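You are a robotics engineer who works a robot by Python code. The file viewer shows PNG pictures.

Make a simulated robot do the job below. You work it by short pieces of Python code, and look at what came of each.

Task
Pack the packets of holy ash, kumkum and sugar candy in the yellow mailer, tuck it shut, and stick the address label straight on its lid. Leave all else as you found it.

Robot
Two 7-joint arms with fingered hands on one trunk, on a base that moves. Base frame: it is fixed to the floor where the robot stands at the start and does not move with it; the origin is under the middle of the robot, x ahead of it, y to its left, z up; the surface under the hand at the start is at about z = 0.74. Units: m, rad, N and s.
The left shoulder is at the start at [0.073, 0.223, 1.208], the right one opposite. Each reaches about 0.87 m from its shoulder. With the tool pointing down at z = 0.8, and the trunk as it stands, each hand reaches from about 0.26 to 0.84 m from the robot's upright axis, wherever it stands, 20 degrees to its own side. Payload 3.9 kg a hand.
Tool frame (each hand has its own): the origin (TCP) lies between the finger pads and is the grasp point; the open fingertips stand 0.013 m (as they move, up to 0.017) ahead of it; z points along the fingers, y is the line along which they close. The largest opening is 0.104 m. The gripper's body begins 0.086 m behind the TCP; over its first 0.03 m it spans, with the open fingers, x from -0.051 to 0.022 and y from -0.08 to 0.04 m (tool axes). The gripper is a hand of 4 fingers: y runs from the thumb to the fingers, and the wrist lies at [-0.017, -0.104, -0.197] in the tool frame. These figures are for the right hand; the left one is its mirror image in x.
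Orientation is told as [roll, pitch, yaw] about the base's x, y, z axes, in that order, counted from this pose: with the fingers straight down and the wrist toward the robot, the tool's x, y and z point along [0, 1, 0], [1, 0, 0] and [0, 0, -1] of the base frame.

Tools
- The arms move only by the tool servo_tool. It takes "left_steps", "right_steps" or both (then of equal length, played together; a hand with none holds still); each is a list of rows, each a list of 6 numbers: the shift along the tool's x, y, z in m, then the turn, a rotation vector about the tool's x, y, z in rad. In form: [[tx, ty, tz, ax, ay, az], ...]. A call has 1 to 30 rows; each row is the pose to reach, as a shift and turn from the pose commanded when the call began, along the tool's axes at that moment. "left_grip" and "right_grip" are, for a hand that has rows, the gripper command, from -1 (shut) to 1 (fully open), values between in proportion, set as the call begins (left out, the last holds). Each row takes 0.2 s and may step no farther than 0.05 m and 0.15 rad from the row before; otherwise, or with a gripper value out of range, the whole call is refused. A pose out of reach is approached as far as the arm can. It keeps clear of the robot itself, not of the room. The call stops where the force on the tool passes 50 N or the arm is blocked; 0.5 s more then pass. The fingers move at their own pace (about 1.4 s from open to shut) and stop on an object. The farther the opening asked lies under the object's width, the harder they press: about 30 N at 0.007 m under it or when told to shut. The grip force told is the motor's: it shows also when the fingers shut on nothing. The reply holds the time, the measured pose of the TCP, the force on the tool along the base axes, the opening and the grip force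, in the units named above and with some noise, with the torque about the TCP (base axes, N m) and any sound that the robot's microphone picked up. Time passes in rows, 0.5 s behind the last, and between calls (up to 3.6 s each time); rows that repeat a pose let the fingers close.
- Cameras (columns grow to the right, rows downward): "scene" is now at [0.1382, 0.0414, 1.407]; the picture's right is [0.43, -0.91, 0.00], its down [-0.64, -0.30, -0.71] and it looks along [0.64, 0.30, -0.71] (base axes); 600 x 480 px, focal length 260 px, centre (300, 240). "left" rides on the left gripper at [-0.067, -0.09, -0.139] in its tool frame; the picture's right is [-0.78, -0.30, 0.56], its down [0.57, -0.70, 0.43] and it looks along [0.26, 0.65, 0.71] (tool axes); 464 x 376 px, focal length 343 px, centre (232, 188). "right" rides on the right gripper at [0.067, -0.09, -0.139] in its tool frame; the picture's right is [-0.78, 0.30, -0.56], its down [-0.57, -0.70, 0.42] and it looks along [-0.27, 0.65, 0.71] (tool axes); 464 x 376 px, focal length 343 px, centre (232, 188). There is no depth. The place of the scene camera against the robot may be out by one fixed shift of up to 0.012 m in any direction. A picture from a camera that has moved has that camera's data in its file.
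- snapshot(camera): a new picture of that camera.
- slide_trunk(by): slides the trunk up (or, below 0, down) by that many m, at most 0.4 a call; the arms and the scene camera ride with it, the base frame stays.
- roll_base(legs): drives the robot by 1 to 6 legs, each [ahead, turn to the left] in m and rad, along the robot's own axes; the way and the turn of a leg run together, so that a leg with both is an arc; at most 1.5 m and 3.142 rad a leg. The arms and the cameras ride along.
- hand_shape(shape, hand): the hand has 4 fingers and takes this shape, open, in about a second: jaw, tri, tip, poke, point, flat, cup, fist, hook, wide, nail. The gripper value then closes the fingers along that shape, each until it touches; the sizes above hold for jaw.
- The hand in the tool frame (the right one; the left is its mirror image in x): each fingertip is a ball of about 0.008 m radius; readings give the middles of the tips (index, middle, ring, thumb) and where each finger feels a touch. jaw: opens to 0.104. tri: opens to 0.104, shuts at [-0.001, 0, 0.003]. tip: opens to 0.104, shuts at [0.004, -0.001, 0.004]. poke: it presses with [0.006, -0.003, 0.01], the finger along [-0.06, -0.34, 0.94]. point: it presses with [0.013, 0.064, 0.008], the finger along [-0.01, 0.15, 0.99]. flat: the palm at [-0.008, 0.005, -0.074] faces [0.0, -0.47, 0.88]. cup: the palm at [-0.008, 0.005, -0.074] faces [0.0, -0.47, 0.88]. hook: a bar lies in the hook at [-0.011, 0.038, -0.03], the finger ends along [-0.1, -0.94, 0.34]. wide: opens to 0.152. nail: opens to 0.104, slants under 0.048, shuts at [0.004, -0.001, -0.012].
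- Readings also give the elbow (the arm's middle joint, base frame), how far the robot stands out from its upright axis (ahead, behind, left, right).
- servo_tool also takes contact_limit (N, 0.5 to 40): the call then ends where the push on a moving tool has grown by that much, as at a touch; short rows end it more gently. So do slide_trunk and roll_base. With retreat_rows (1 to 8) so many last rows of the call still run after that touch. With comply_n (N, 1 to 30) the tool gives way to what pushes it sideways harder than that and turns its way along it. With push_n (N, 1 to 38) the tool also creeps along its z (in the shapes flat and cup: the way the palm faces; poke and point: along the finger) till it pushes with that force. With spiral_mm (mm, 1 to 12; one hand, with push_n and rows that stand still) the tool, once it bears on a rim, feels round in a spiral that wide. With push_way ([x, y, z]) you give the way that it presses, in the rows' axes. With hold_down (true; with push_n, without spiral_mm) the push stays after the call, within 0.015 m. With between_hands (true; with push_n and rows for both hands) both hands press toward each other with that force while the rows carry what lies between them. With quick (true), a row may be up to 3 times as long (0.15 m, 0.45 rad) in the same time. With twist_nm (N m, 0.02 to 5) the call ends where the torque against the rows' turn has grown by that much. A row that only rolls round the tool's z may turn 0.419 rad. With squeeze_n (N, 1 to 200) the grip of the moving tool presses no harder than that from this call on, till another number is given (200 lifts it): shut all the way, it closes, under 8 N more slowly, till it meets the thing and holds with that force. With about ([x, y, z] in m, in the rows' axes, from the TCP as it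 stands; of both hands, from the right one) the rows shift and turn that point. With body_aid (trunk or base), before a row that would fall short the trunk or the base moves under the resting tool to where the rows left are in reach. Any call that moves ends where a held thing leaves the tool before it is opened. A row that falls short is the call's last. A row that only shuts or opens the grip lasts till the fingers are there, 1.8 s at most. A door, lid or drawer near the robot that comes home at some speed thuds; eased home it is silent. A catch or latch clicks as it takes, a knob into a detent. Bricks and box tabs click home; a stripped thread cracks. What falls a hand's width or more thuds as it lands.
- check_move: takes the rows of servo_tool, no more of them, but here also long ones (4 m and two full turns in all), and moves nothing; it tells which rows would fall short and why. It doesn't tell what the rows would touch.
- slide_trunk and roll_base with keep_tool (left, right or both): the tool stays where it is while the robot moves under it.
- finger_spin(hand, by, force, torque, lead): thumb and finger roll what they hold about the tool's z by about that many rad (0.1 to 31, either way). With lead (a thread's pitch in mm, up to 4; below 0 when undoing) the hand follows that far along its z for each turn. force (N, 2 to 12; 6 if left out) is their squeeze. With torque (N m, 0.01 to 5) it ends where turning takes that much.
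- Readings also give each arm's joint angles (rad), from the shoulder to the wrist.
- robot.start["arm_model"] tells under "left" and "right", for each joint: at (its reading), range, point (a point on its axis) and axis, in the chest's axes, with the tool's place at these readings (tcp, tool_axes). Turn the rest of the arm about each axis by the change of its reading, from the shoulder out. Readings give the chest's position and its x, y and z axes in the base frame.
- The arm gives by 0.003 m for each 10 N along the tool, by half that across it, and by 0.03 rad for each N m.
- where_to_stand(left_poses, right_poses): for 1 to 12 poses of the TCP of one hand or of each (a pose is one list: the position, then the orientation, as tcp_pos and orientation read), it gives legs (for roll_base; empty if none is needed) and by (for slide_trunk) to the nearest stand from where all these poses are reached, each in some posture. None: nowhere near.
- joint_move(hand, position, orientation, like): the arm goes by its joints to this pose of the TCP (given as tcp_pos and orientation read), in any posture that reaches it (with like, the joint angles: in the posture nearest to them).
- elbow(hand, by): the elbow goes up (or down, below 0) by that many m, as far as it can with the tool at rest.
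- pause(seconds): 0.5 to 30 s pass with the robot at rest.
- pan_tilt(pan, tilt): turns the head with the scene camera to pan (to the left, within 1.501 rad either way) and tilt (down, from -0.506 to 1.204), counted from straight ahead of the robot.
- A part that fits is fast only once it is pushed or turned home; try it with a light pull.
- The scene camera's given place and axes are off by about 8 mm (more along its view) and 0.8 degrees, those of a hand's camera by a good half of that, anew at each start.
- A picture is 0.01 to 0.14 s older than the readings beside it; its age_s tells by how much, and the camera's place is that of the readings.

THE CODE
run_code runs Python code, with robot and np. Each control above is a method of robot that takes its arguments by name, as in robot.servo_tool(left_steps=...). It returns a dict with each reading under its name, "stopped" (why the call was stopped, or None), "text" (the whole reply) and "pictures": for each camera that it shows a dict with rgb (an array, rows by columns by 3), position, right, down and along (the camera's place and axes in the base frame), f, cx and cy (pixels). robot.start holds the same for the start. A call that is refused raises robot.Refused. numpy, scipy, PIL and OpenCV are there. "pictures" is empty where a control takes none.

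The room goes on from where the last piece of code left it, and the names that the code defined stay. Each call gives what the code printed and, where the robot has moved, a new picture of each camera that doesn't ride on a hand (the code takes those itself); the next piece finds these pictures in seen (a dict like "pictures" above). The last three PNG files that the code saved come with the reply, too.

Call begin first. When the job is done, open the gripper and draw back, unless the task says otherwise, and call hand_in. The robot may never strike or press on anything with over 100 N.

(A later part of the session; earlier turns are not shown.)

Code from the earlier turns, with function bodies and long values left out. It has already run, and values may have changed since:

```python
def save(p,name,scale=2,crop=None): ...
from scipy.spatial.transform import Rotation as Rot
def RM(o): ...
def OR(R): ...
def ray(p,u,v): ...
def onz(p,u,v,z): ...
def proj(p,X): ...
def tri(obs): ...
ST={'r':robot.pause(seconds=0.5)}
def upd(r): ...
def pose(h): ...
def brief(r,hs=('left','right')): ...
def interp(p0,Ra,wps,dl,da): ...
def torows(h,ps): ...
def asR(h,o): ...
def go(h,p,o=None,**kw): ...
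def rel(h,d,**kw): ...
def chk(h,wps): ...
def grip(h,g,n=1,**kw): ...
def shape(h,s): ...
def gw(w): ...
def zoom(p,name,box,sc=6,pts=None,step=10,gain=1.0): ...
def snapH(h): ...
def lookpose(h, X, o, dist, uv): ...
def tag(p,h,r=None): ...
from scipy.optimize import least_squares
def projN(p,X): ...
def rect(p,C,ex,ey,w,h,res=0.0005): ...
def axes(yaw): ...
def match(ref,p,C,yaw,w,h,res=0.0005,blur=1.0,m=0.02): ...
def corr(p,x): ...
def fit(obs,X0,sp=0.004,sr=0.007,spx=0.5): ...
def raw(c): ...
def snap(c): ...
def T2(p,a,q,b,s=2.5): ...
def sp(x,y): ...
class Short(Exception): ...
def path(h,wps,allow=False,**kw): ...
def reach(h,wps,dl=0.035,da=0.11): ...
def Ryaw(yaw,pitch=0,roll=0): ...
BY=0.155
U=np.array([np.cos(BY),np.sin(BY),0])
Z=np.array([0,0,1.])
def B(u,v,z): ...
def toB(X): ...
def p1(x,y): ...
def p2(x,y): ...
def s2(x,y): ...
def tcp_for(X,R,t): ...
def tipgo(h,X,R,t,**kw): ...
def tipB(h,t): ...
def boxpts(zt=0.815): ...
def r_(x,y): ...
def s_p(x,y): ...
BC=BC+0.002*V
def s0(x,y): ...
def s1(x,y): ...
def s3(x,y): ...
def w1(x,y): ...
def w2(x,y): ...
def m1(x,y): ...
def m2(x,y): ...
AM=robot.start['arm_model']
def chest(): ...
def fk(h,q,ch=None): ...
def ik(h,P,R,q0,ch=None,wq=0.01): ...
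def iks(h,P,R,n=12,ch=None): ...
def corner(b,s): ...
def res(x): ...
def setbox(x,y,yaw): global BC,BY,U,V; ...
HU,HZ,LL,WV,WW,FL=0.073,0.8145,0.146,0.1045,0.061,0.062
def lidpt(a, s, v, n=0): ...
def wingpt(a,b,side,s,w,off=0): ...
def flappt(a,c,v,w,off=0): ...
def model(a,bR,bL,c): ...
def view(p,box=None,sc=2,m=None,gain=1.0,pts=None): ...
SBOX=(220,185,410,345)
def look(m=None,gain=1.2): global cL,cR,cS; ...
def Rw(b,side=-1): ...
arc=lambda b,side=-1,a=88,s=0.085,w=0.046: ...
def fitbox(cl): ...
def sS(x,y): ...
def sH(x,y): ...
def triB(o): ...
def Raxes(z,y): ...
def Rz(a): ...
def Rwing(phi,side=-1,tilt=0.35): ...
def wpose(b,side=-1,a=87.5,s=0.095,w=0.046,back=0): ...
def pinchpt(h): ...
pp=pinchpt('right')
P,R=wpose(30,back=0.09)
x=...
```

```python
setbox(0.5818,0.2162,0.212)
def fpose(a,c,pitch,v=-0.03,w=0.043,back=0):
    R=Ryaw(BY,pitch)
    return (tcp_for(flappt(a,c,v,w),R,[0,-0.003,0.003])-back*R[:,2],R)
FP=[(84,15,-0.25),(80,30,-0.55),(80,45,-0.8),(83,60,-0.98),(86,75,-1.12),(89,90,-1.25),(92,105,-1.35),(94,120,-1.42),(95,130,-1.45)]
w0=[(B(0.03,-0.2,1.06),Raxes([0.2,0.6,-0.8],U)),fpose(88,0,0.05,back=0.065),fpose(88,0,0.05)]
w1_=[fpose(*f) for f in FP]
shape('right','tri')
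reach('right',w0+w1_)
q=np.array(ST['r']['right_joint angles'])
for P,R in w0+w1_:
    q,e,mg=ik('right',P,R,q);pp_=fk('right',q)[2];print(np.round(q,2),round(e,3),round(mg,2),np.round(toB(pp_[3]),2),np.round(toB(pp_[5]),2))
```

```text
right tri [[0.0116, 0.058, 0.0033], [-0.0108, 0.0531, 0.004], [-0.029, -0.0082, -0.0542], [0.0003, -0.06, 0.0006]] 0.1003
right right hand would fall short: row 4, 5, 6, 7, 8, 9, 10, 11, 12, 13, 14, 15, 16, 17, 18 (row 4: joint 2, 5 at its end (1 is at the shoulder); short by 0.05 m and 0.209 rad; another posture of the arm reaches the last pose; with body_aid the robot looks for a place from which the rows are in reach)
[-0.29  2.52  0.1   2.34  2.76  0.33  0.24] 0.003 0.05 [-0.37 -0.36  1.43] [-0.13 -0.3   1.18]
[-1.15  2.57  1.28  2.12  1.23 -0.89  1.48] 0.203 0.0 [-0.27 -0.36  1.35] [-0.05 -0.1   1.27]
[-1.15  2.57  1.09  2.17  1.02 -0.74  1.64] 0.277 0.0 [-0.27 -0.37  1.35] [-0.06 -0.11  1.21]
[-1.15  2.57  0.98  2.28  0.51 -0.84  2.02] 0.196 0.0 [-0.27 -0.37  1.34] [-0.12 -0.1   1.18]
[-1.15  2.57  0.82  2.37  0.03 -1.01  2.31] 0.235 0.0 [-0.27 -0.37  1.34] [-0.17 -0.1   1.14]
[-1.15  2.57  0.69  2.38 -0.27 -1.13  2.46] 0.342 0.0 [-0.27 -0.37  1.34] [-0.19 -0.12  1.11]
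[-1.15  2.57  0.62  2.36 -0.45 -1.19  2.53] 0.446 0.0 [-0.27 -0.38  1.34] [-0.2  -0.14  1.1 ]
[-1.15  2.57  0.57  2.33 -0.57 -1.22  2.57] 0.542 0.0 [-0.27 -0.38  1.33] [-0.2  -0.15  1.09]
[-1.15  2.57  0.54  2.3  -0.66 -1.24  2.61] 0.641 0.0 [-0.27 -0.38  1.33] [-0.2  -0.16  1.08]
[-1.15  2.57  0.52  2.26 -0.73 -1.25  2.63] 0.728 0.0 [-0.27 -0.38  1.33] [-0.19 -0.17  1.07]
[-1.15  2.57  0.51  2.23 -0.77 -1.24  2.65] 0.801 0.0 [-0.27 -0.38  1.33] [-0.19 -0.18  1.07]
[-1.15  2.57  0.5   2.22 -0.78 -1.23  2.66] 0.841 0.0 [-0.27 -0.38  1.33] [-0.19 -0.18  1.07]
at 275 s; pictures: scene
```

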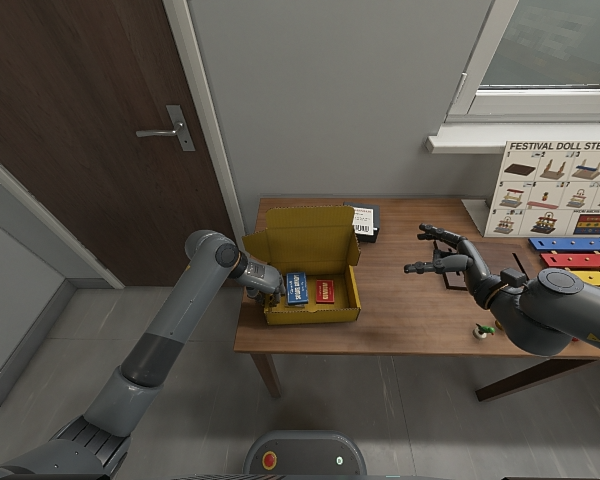

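```python
print(ST['r']['right_joint angles'],ST['r']['right_elbow'],ST['r']['chest position'])
def follow(h,q,ws,ch=None):
    qs=[];em=0;mm=9;jump=0
    for P,R in ws:
        q2,e,mg=ik(h,np.array(P),R,q,ch,wq=0.02);em=max(em,e);mm=min(mm,mg)
        if qs: jump=max(jump,np.abs(q2-q).max())
        q=q2;qs.append(q)
    return qs,em,mm,jump
def plan(h,ws,n=8,ch=None,seed=1,show=3):
    lo,hi=np.array(AM[h]['range']).T;rng=np.random.default_rng(seed);out=[]
    seeds=[np.array(ST['r'][h+'_joint angles']),np.array(AM[h]['at'])]+[lo+(hi-lo)*rng.uniform(0.2,0.8,7) for k in range(n)]
    for k,q0 in enumerate(seeds):
        q,e,mg=ik(h,np.array(ws[0][0]),ws[0][1],q0,ch,wq=0.003)
        if e>0.02: continue
        qs,em,mm,j=follow(h,q,ws,ch)
        if em<0.02: out.append((mm,j,k,qs))
    out.sort(key=lambda x:-x[0]+0.3*x[1])
    for mm,j,k,qs in out[:show]: print('  seed',k,'margin %.2f jump %.2f'%(mm,j),np.round(qs[0],2),np.round(qs[-1],2),'elb',np.round(toB(fk(h,qs[0],ch)[2][3]),2),np.round(toB(fk(h,qs[-1],ch)[2][3]),2))
    return out
def Ry_(a): return Rot.from_rotvec([0,a,0]).as_matrix()
def fpose(a,c,pitch,v=-0.03,w=0.043,back=0,sl=0.0):
    R=Ryaw(BY,pitch)@Ry_(sl)
    return (tcp_for(flappt(a,c,v,w),R,[0.003,-0.003,0.003])-back*R[:,2],R)
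import time
for sl_ in (0,0.4,0.8):
    t=time.time();print(sl_,toB(BC+fpose(88,0,0,sl=sl_)[1][:,2]))
    o=plan('right',[fpose(88,0,0.0,back=0.05,sl=sl_),fpose(88,0,0.0,sl=sl_)]+[fpose(*f,sl=sl_) for f in FP],n=5);print(time.time()-t)
```

```text
[-0.494, 1.518, 0.023, 2.337, 2.758, 0.291, -0.073] [0.2174, -0.3477, 1.1919] [0.0916, 0.1494, 1.2054]
0 [ 0.  0. -1.]
  seed 5 margin 0.21 jump 0.52 [ 0.95  0.71 -0.8   2.08  0.67 -1.71  1.16] [ 0.58  0.67 -1.44  1.54 -1.47 -1.52  2.24] elb [-0.19 -0.33  1.11] [-0.27 -0.34  1.01]
  seed 4 margin 0.21 jump 0.53 [ 0.95  0.72 -0.81  2.08  0.67 -1.71  1.16] [ 0.58  0.67 -1.44  1.54 -1.47 -1.52  2.24] elb [-0.19 -0.33  1.11] [-0.27 -0.34  1.01]
  seed 3 margin 0.17 jump 0.56 [ 1.26  0.97 -1.14  2.13  0.91 -1.47  1.38] [ 0.81  0.68 -1.73  1.55 -1.25 -1.71  2.28] elb [-0.19 -0.36  1.21] [-0.22 -0.33  1.05]
1.749542474746704
0.4 [-0.      0.3894 -0.9211]
  seed 5 margin 0.19 jump 0.44 [ 0.51  0.25 -0.28  2.11  0.43 -1.71  0.78] [-0.25 -0.08 -0.36  1.63 -0.33  0.68  0.26] elb [-0.26 -0.24  0.97] [-0.48 -0.15  0.92]
  seed 1 margin 0.19 jump 0.44 [ 0.51  0.24 -0.27  2.11  0.43 -1.71  0.77] [-0.25 -0.08 -0.36  1.64 -0.32  0.68  0.25] elb [-0.26 -0.24  0.97] [-0.48 -0.15  0.92]
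  seed 4 margin 0.19 jump 0.55 [ 0.68  0.86 -0.58  2.18  0.82 -1.35  1.2 ] [-0.26 -0.13 -0.32  1.62 -0.42  0.7   0.32] elb [-0.25 -0.38  1.08] [-0.48 -0.14  0.92]
2.1490039825439453
0.8 [ 0.      0.7174 -0.6967]
  seed 5 margin 0.25 jump 0.28 [ 0.56  1.12 -0.52  1.83 -1.66  0.74 -2.37] [ 0.29  0.75 -0.75  1.46 -2.6  -0.93 -2.76] elb [-0.3  -0.43  1.11] [-0.34 -0.37  1.  ]
  seed 2 margin 0.31 jump 0.54 [ 1.16  1.46 -1.39  2.2   0.94 -0.32  1.68] [-0.06  0.13 -0.32  1.46 -0.43  0.89  0.74] elb [-0.29 -0.45  1.24] [-0.42 -0.22  0.92]
  seed 4 margin 0.27 jump 0.42 [ 0.62  1.25 -0.72  2.19  1.07 -0.64  1.35] [-0.02  0.29 -0.48  1.52 -0.14  0.83  0.56] elb [-0.31 -0.45  1.14] [-0.42 -0.26  0.92]
2.2188451290130615
at 275 s; pictures: none, as the robot has not moved
```

```python
def preview(h,q1,n=7):
    q0=np.array(ST['r'][h+'_joint angles'])
    for t in np.linspace(0,1,n):
        p,Q,pts_=fk(h,q0+(q1-q0)*t);print('  tcp',np.round(toB(p),2),'elb',np.round(toB(pts_[3]),2),'wr',np.round(toB(pts_[5]),2))
def jmove(h,P,R,q):
    r=upd(robot.joint_move(hand=h,position=list(map(float,P)),orientation=list(map(float,OR(R))),like=list(map(float,q))));brief(r,(h,));print(r[h+'_joint angles']);return r
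PJ=B(0.05,-0.27,1.03);RJ=Ryaw(BY,-0.15)@Ry_(0.4)
qJ,e,mg=ik('right',PJ,RJ,np.array([0.4,0.35,-0.1,2.1,0.6,-1.6,0.6]));print(qJ,e,mg);preview('right',qJ)
```

```text
[ 0.2242  0.4262  0.2427  2.1627  0.7879 -1.5601  0.3192] 7.55938156239174e-05 0.35059355518279567
  tcp [-0.02 -0.22  0.97] elb [-0.48 -0.48  1.19] wr [-0.21 -0.33  1.02]
  tcp [-0.   -0.19  1.03] elb [-0.48 -0.47  1.14] wr [-0.17 -0.34  1.04]
  tcp [ 0.   -0.17  1.06] elb [-0.47 -0.45  1.09] wr [-0.13 -0.35  1.07]
  tcp [ 0.01 -0.17  1.06] elb [-0.45 -0.43  1.04] wr [-0.11 -0.35  1.11]
  tcp [ 0.03 -0.2   1.05] elb [-0.42 -0.4   1.01] wr [-0.09 -0.36  1.14]
  tcp [ 0.05 -0.23  1.04] elb [-0.38 -0.36  0.98] wr [-0.08 -0.37  1.17]
  tcp [ 0.05 -0.27  1.03] elb [-0.34 -0.31  0.96] wr [-0.08 -0.36  1.19]
at 275 s; pictures: none, as the robot has not moved
```

```python
grip('right',gw(0.04),1)
jmove('right',PJ,RJ,qJ)
SL=0.4
w0=[(B(0.06,-0.17,1.06),RJ),fpose(88,0,0.0,back=0.055,sl=SL),fpose(88,0,0.0,sl=SL)]
w1_=[fpose(*f,sl=SL) for f in FP]
reach('right',w0+w1_)
```

```text
right p [ 0.6117 -0.007   0.9685] o [ 1.219  0.001 -0.372] F [-0.8, 0.8, 0.1] w 0.0391 ff 0.0
  t 277.1 stopped None ["right joints allow a turn about the tool's z of: [0.175, -3.665]", 'left_touch: [[-0.0077, 0.0041, 0.0048], [0.0109, 0.0037, 0.0045], [0.0299, 0.0018, 0.0007], [0.0, -0.0066, 0.0025]]']
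right p [ 0.6873 -0.0372  1.0316] o [ 0.403 -0.151  0.215] F [-0.1, 0.1, -0.6] w 0.0391 ff 0.1
  t 279.7 stopped None ['left_touch: [[-0.0079, 0.0038, 0.0039], [0.0114, 0.0031, 0.0043], [0.0292, 0.0019, 0.001], [-0.0009, -0.0056, 0.0029]]']
[0.066, 0.986, 0.079, 2.182, 1.084, -1.126, 0.595]
right every row is in reach
at 280 s; pictures: scene
```

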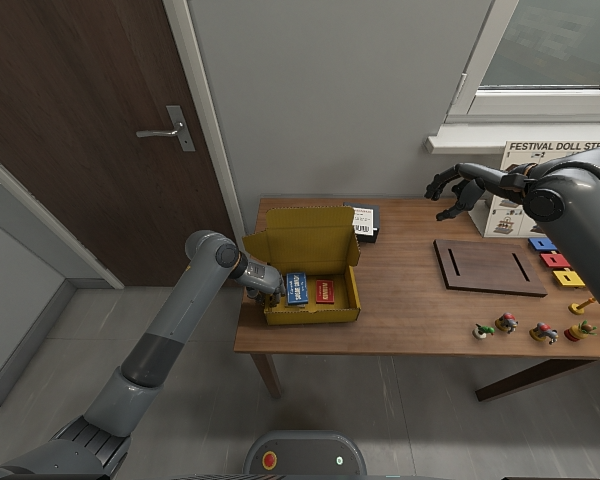

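```python
path('right',w0[:2],hold=1)
path('right',w0[2:],dl=0.012,hold=1)
r=grip('right',-1,4,squeeze_n=14)
for seg in (w1_[:2],w1_[2:4],w1_[4:6]):
    r=path('right',seg,dl=0.008,da=0.07,hold=3);brief(r,('left',))
look((89,83,0,90))
```

```text
right p [0.6622 0.1758 1.0536] o [0.393 0.001 0.205] F [0.3, -0.1, 0.3] w 0.0391 ff 0.0
  t 281.8 stopped None ["right joints allow a turn about the tool's z of: [1.92, -3.84]", 'left_touch: [[-0.0079, 0.0038, 0.0036], [0.0114, 0.0031, 0.0039], [0.0302, 0.0029, 0.0006], [-0.0006, -0.0055, 0.0022]]']
right p [0.6578 0.1988 1.0064] o [ 0.399 -0.004  0.215] F [-0.6, 0.3, 3.4] w 0.0391 ff 0.1
  t 283.2 stopped None ["right joints allow a turn about the tool's z of: [1.745, -4.014]", 'left_touch: [[-0.0081, 0.004, 0.004], [0.0108, 0.0031, 0.0047], [0.0303, 0.0025, 0.001], [-0.0001, -0.0057, 0.0031]]', 'right_touch: [-, -, [-0.0332, -0.0027, -0.0309], -]']
right p [0.6568 0.1983 1.005 ] o [ 0.399 -0.002  0.216] F [0.7, -0.2, 2.3] w 0.0 ff 14.0
  t 285.9 stopped None ["right joints allow a turn about the tool's z of: [1.745, -4.014]", 'left_touch: [[-0.0084, 0.004, 0.0041], [0.0106, 0.0032, 0.0041], [0.0298, 0.0026, 0.0003], [-0.0006, -0.0058, 0.0027]]', 'right_touch: [[0.0061, -0.0006, 0.0036], [-0.0111, -0.0015, 0.0038], -, [0.0002, -0.0038, 0.0019]]']
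right p [0.6094 0.189  0.9976] o [ 0.403 -0.55   0.212] F [-1.1, -0.6, 8.1] w 0.0002 ff 14.2
  t 288.6 stopped None ["right joints allow a turn about the tool's z of: [1.396, -5.934]", 'left_touch: [[-0.0076, 0.0041, 0.004], [0.0116, 0.0028, 0.0029], [0.0303, 0.0019, 0.0006], [0.0008, -0.0057, 0.0023]]', 'right_touch: [[0.0084, 0.0002, 0.0024], [-0.0109, 0.0004, 0.0032], -, [0.0001, -0.0035, 0.0031]]']
left p [0.5221 0.3153 0.7962] o [ 0.004  0.    -1.409] F [1.1, 0.3, -0.8] w 0.0017 ff 24.7
  t 288.6 stopped None ["right joints allow a turn about the tool's z of: [1.396, -5.934]", 'left_touch: [[-0.0076, 0.0041, 0.004], [0.0116, 0.0028, 0.0029], [0.0303, 0.0019, 0.0006], [0.0008, -0.0057, 0.0023]]', 'right_touch: [[0.0084, 0.0002, 0.0024], [-0.0109, 0.0004, 0.0032], -, [0.0001, -0.0035, 0.0031]]']
right p [0.6006 0.1858 0.9844] o [ 0.403 -0.991  0.206] F [-3.5, -0.3, 14.0] w 0.0009 ff 14.4
  t 290.6 stopped None ["right joints allow a turn about the tool's z of: [0.524, -5.934]", 'left_touch: [[-0.0078, 0.004, 0.0036], [0.011, 0.003, 0.0049], [0.0302, 0.0012, 0.0012], [0.0002, -0.0062, 0.0034]]', 'right_touch: [[0.0087, 0.0026, 0.0031], [-0.0112, 0.0027, 0.004], [-0.0344, 0.0056, -0.0332], [0.0002, -0.0008, 0.0009]]']
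left p [0.5217 0.3156 0.7981] o [ 0.005 -0.002 -1.41 ] F [2.6, -2.1, -0.1] w 0.0017 ff 25.1
  t 290.6 stopped None ["right joints allow a turn about the tool's z of: [0.524, -5.934]", 'left_touch: [[-0.0078, 0.004, 0.0036], [0.011, 0.003, 0.0049], [0.0302, 0.0012, 0.0012], [0.0002, -0.0062, 0.0034]]', 'right_touch: [[0.0087, 0.0026, 0.0031], [-0.0112, 0.0027, 0.004], [-0.0344, 0.0056, -0.0332], [0.0002, -0.0008, 0.0009]]']
right p [0.6182 0.1883 0.9612] o [ 0.393 -1.254  0.218] F [-1.9, 1.7, 9.3] w 0.0011 ff 14.0
  t 293.6 stopped None ["right joints allow a turn about the tool's z of: [0.349, -5.76]", 'left_touch: [[-0.0082, 0.0044, 0.0037], [0.0111, 0.0031, 0.004], [0.0298, 0.002, 0.0006], [0.0003, -0.0057, 0.003]]', 'right_touch: [[0.0073, 0.0005, 0.004], [-0.0129, 0.0033, 0.0074], -, [0.0008, -0.0021, 0.0003]]']
left p [0.5217 0.3152 0.7981] o [ 0.005 -0.002 -1.41 ] F [0.8, -2.6, 1.1] w 0.0025 ff 25.4
  t 293.6 stopped None ["right joints allow a turn about the tool's z of: [0.349, -5.76]", 'left_touch: [[-0.0082, 0.0044, 0.0037], [0.0111, 0.0031, 0.004], [0.0298, 0.002, 0.0006], [0.0003, -0.0057, 0.003]]', 'right_touch: [[0.0073, 0.0005, 0.004], [-0.0129, 0.0033, 0.0074], -, [0.0008, -0.0021, 0.0003]]']
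at 294 s; pictures: scene, s.png, l.png, r.png
```

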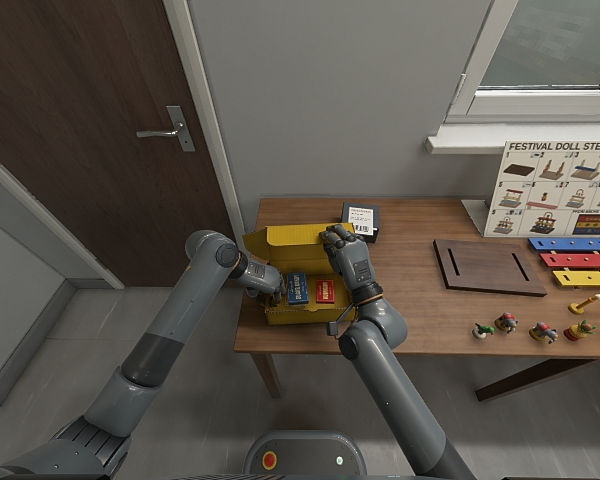

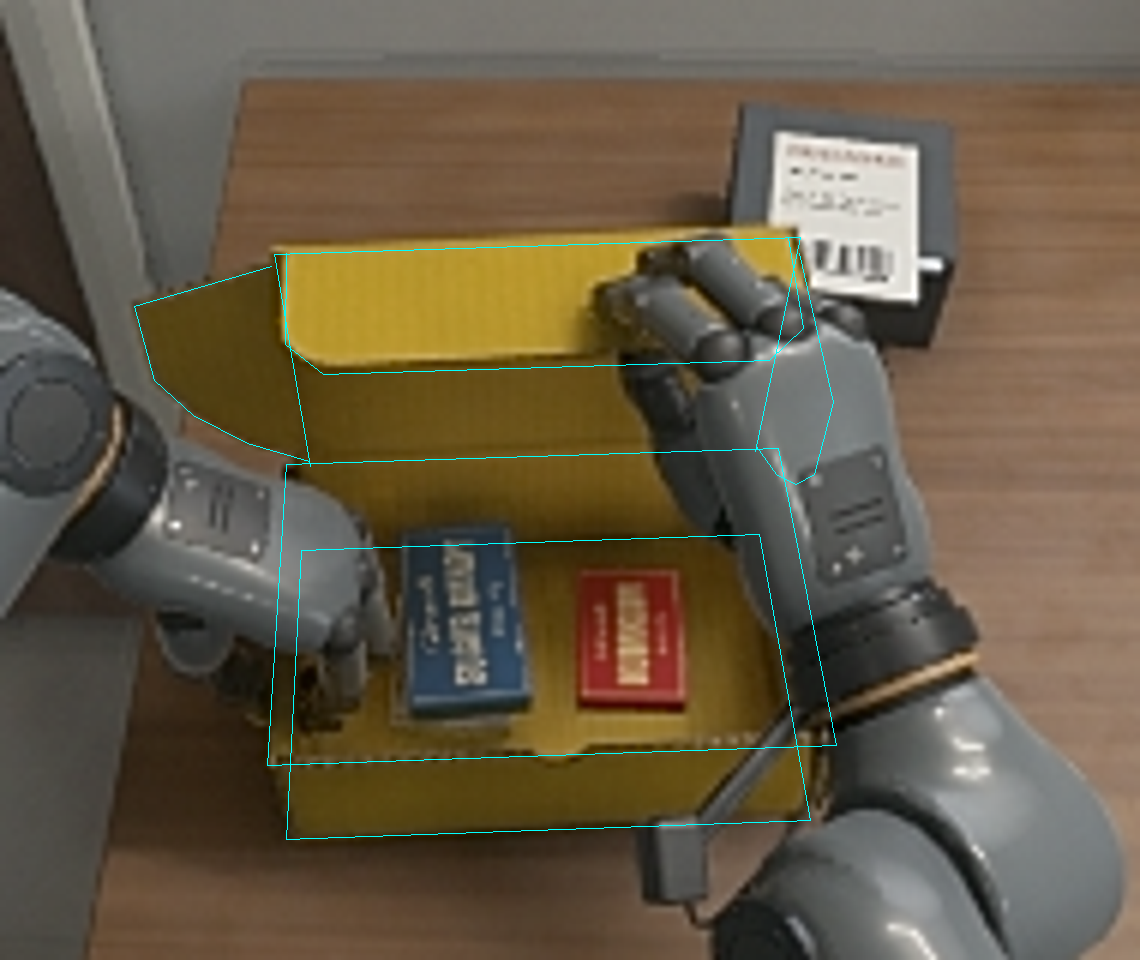

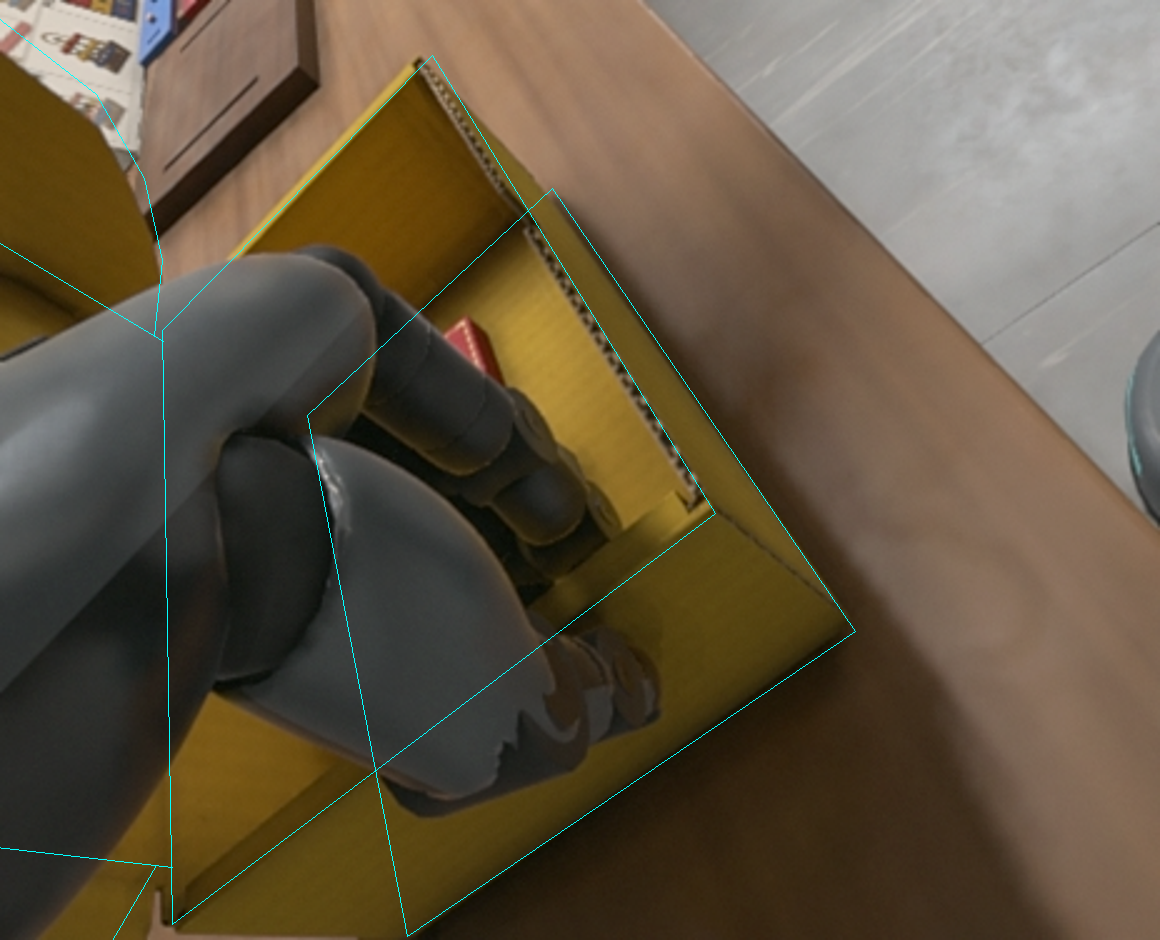

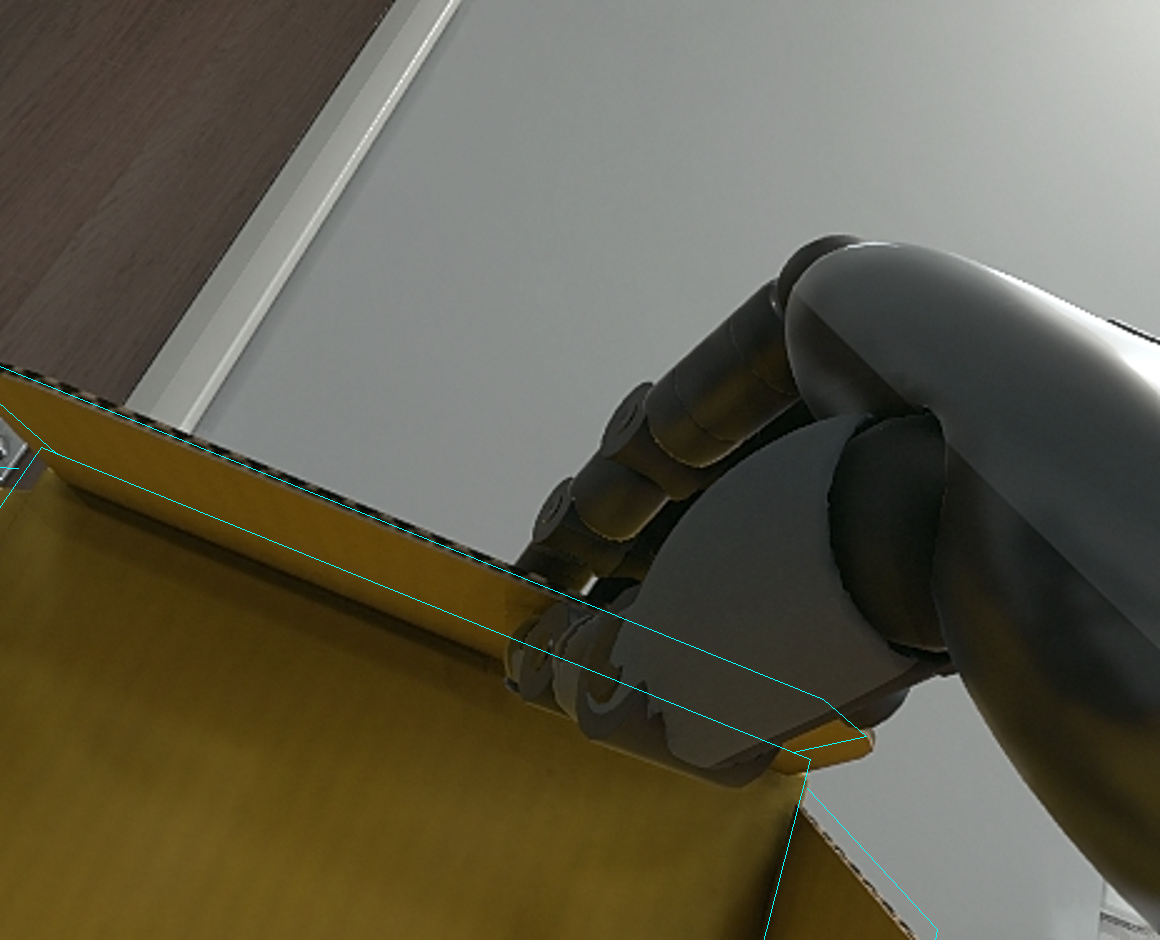

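```python
for f in [(90,105,-1.42),(91,120,-1.58),(92,130,-1.66)]:
    w=[fpose(*f,sl=SL,w=0.044)]
    if not reach('right',w): break
    r=path('right',w,dl=0.006,da=0.06,hold=3);brief(r,('left',))
    if np.linalg.norm(r['right_contact_force'])>18: break
look((92,83,0,130))
```

```text
right every row is in reach
right p [0.6184 0.1872 0.951 ] o [ 0.405 -1.421  0.21 ] F [-0.7, -1.4, 8.5] w 0.0 ff 14.4
  t 294.9 stopped None ["right joints allow a turn about the tool's z of: [0.524, -5.061]", 'left_touch: [[-0.008, 0.0041, 0.0033], [0.01, 0.0034, 0.0046], [0.0301, 0.002, 0.001], [-0.0008, -0.0063, 0.003]]', 'right_touch: [[0.0072, 0.0008, 0.0047], [-0.0133, 0.0044, 0.009], -, [0.0005, -0.0018, 0.001]]']
left p [0.5217 0.3153 0.7979] o [ 0.005  0.    -1.409] F [0.2, -2.3, 0.2] w 0.0025 ff 24.5
  t 294.9 stopped None ["right joints allow a turn about the tool's z of: [0.524, -5.061]", 'left_touch: [[-0.008, 0.0041, 0.0033], [0.01, 0.0034, 0.0046], [0.0301, 0.002, 0.001], [-0.0008, -0.0063, 0.003]]', 'right_touch: [[0.0072, 0.0008, 0.0047], [-0.0133, 0.0044, 0.009], -, [0.0005, -0.0018, 0.001]]']
right every row is in reach
right p [0.623  0.1905 0.9427] o [-3.124 -1.561 -2.556] F [-0.7, -4.8, 8.5] w 0.0 ff 13.6
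  t 296.3 stopped None ["right joints allow a turn about the tool's z of: [1.047, -4.712]", 'left_touch: [[-0.0068, 0.0037, 0.0039], [0.0119, 0.0035, 0.0037], [0.0295, 0.0019, 0.0013], [0.0002, -0.0059, 0.0034]]', 'right_touch: [[0.0073, 0.0023, 0.0046], [-0.0141, 0.006, 0.0102], -, [0.0011, -0.0021, 0.0013]]']
left p [0.5217 0.3156 0.7979] o [ 0.005  0.002 -1.409] F [-0.1, 0.3, -0.2] w 0.0025 ff 24.8
  t 296.3 stopped None ["right joints allow a turn about the tool's z of: [1.047, -4.712]", 'left_touch: [[-0.0068, 0.0037, 0.0039], [0.0119, 0.0035, 0.0037], [0.0295, 0.0019, 0.0013], [0.0002, -0.0059, 0.0034]]', 'right_touch: [[0.0073, 0.0023, 0.0046], [-0.0141, 0.006, 0.0102], -, [0.0011, -0.0021, 0.0013]]']
right every row is in reach
right p [0.6295 0.1912 0.9367] o [-2.784 -1.481 -2.888] F [-0.5, -4.9, 11.6] w 0.0 ff 13.8
  t 297.4 stopped None ["right joints allow a turn about the tool's z of: [1.222, -5.585]", 'left_touch: [[-0.0073, 0.0037, 0.0034], [0.0113, 0.0035, 0.0041], [0.0299, 0.0018, 0.0006], [0.0002, -0.0059, 0.0032]]', 'right_touch: [[0.0078, 0.0014, 0.0066], [-0.0138, 0.0067, 0.011], -, [0.0014, -0.0018, 0.0006]]']
left p [0.5217 0.3157 0.798 ] o [ 0.005  0.    -1.409] F [2.2, -0.4, -0.6] w 0.0025 ff 24.5
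  t 297.4 stopped None ["right joints allow a turn about the tool's z of: [1.222, -5.585]", 'left_touch: [[-0.0073, 0.0037, 0.0034], [0.0113, 0.0035, 0.0041], [0.0299, 0.0018, 0.0006], [0.0002, -0.0059, 0.0032]]', 'right_touch: [[0.0078, 0.0014, 0.0066], [-0.0138, 0.0067, 0.011], -, [0.0014, -0.0018, 0.0006]]']
at 297 s; pictures: scene, s.png, l.png, r.png
```

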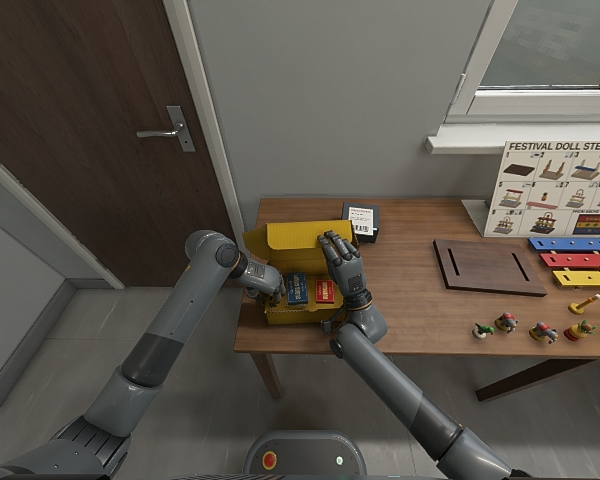

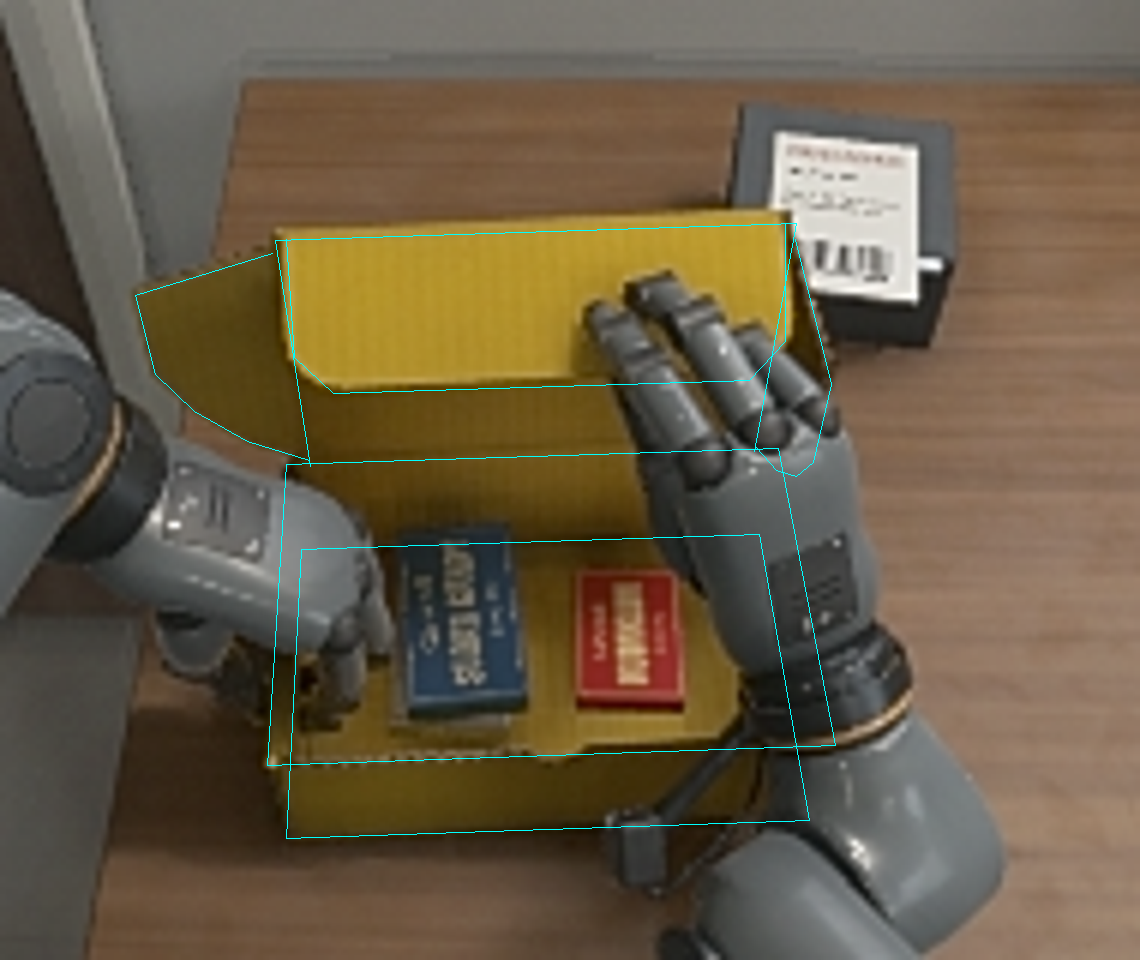

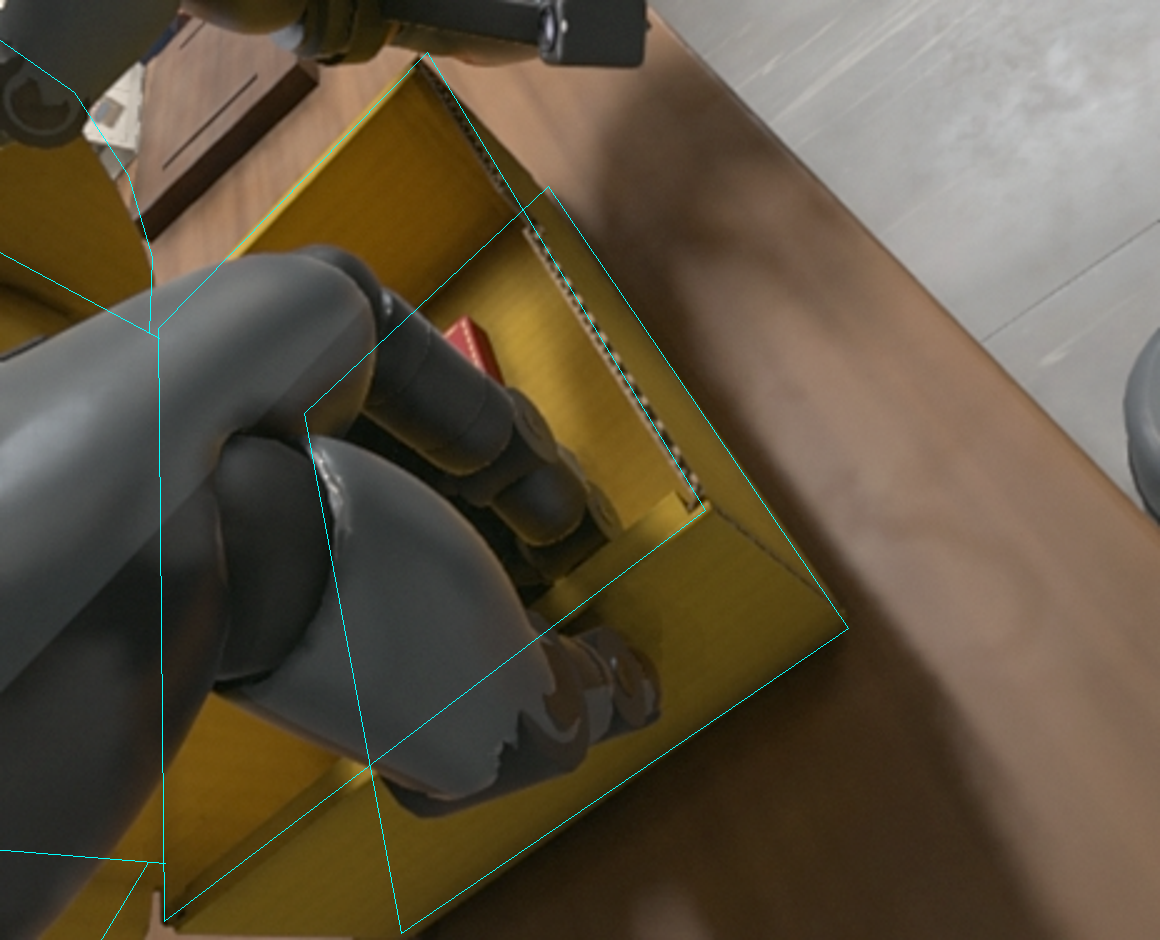

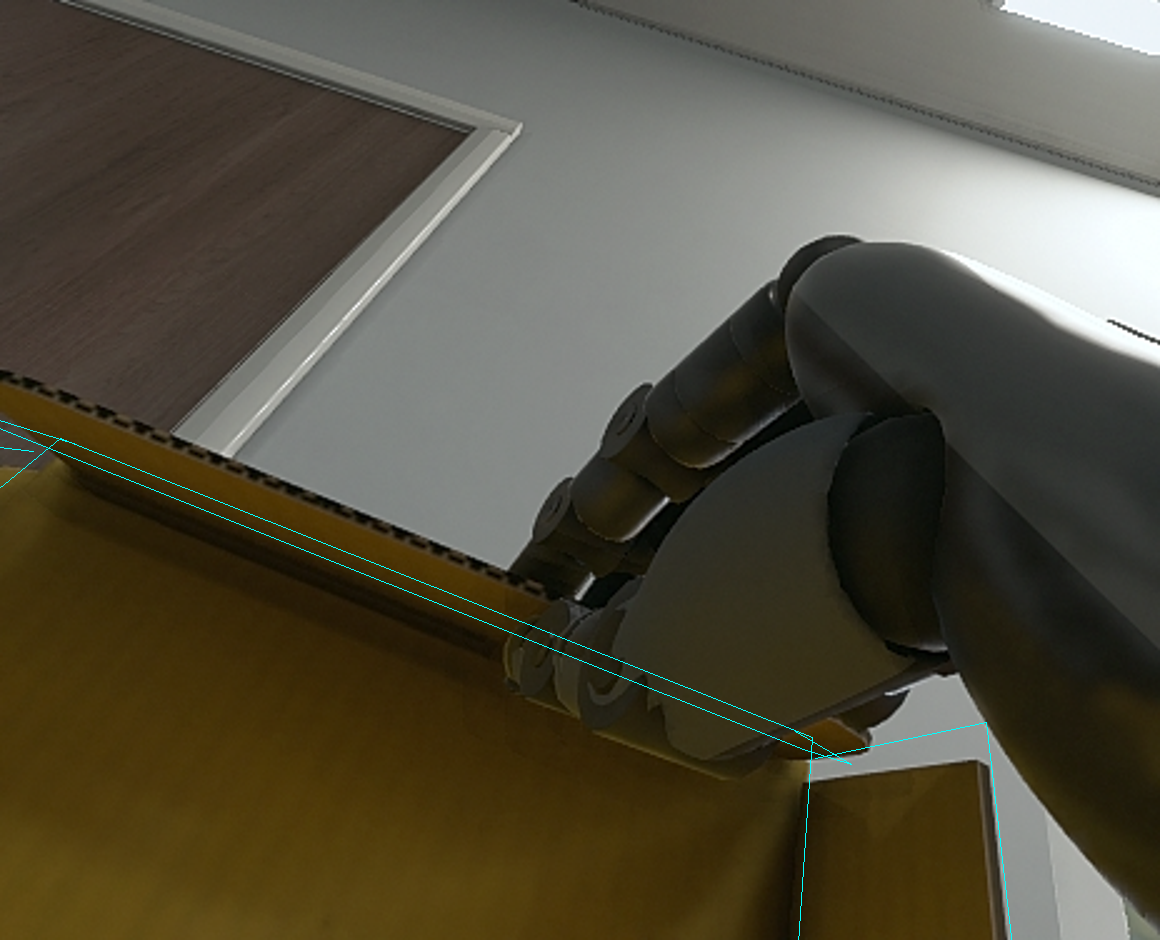

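```python
def linedist(p,X1,X2,uv):
    a,b=proj(p,X1),proj(p,X2);d=(b-a)/np.linalg.norm(b-a);e=np.array(uv)-a;return d[0]*e[1]-d[1]*e[0]
def fitflap(cre,tip,x0=(90,110),fl=None):
    def res(x):
        return [linedist(p,lidpt(x[0],LL,-.1),lidpt(x[0],LL,.1),uv) for p,uv in cre]+[linedist(p,flappt(x[0],x[1],-.1,FL),flappt(x[0],x[1],.1,FL),uv) for p,uv in tip]
    s=least_squares(res,x0);print('lid, flap',s.x,np.round(s.fun,1));return s.x
fitflap([(cS,sS(275,232)),(cS,sS(792,212))],[(cS,sS(450,383)),(cR,sH(0,375)),(cR,sH(530,585))])
for f in [(91,110,-1.5),(89,90,-1.3),(88,78,-1.15)]:
    r=path('right',[fpose(*f,sl=SL,w=0.044)],dl=0.006,da=0.06,hold=3)
grip('right',gw(0.045),3)
P,R=pose('right');go('right',P-0.06*R[:,2],R,dl=0.015)
w=[(B(-0.07,-0.17,0.96),Ryaw(BY+0.7,-0.5)),(B(-0.03,-0.21,0.94),Ryaw(BY+1.25,-0.3))]
if reach('right',w): path('right',w,hold=2)
look((88,83,0,78))
```

```text
lid, flap [ 93.6344 120.3751] [ 0.2  0.8 -0.8 -0.1  0.1]
right p [0.621  0.1917 0.948 ] o [ 0.334 -1.495  0.283] F [0.7, -3.7, 7.4] w 0.0 ff 13.4
  t 298.8 stopped None ["right joints allow a turn about the tool's z of: [0.698, -4.887]", 'left_touch: [[-0.0084, 0.0047, 0.0047], [0.0109, 0.0033, 0.0039], [0.0299, 0.0017, -0.0003], [-0.0002, -0.0064, 0.0025]]', 'right_touch: [[0.0064, 0.001, 0.0048], [-0.0133, 0.0048, 0.0093], -, [0.0024, -0.0035, 0.001]]']
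right p [0.6153 0.1886 0.959 ] o [ 0.383 -1.294  0.233] F [0.5, -0.4, 4.4] w 0.0008 ff 14.1
  t 300.2 stopped None ["right joints allow a turn about the tool's z of: [0.349, -5.76]", 'left_touch: [[-0.0082, 0.0039, 0.0038], [0.0102, 0.0024, 0.0043], [0.0299, 0.0022, 0.0006], [-0.0002, -0.0054, 0.0033]]', 'right_touch: [[0.0071, 0.0008, 0.0038], [-0.0119, 0.0025, 0.0058], -, [0.001, -0.0017, 0.0008]]']
right p [0.6135 0.1879 0.9704] o [ 0.4   -1.143  0.206] F [1.0, -1.3, 1.4] w 0.0007 ff 14.0
  t 301.5 stopped None ["right joints allow a turn about the tool's z of: [0.175, -2.793]", 'left_touch: [[-0.0077, 0.0046, 0.0042], [0.0111, 0.0031, 0.0032], [0.0296, 0.0022, 0.0004], [0.0002, -0.0056, 0.003]]', 'right_touch: [[0.0072, 0.0005, 0.0044], [-0.0113, 0.0021, 0.0042], -, [0.0009, -0.0018, 0.0006]]']
right p [0.6134 0.1882 0.97  ] o [ 0.408 -1.14   0.199] F [-0.1, 0.3, -0.4] w 0.0442 ff 0.1
  t 303.5 stopped None ["right joints allow a turn about the tool's z of: [0.175, -2.793]", 'left_touch: [[-0.0077, 0.0042, 0.004], [0.0111, 0.0036, 0.0035], [0.03, 0.0024, 0.0001], [0.0002, -0.0064, 0.0031]]']
right p [0.5676 0.1549 0.9923] o [ 0.408 -1.14   0.199] F [0.3, -0.1, -0.4] w 0.0442 ff 0.1
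  t 304.7 stopped None ["right joints allow a turn about the tool's z of: [0.175, -2.618]", 'left_touch: [[-0.0077, 0.0035, 0.0038], [0.0108, 0.0031, 0.0041], [0.0302, 0.0013, 0.0], [-0.0004, -0.0062, 0.0031]]']
right every row is in reach
right p [0.5979 0.0046 0.9396] o [ 0.002 -0.295  1.464] F [0.2, 0.1, -0.1] w 0.0448 ff 0.0
  t 308.6 stopped None ["right joints allow a turn about the tool's z of: [0.698, -5.061]", 'left_touch: [[-0.0081, 0.0037, 0.0038], [0.0102, 0.0027, 0.0034], [0.0302, 0.0016, -0.0004], [-0.0008, -0.0057, 0.0032]]']
at 309 s; pictures: scene, s.png, l.png, r.png
```

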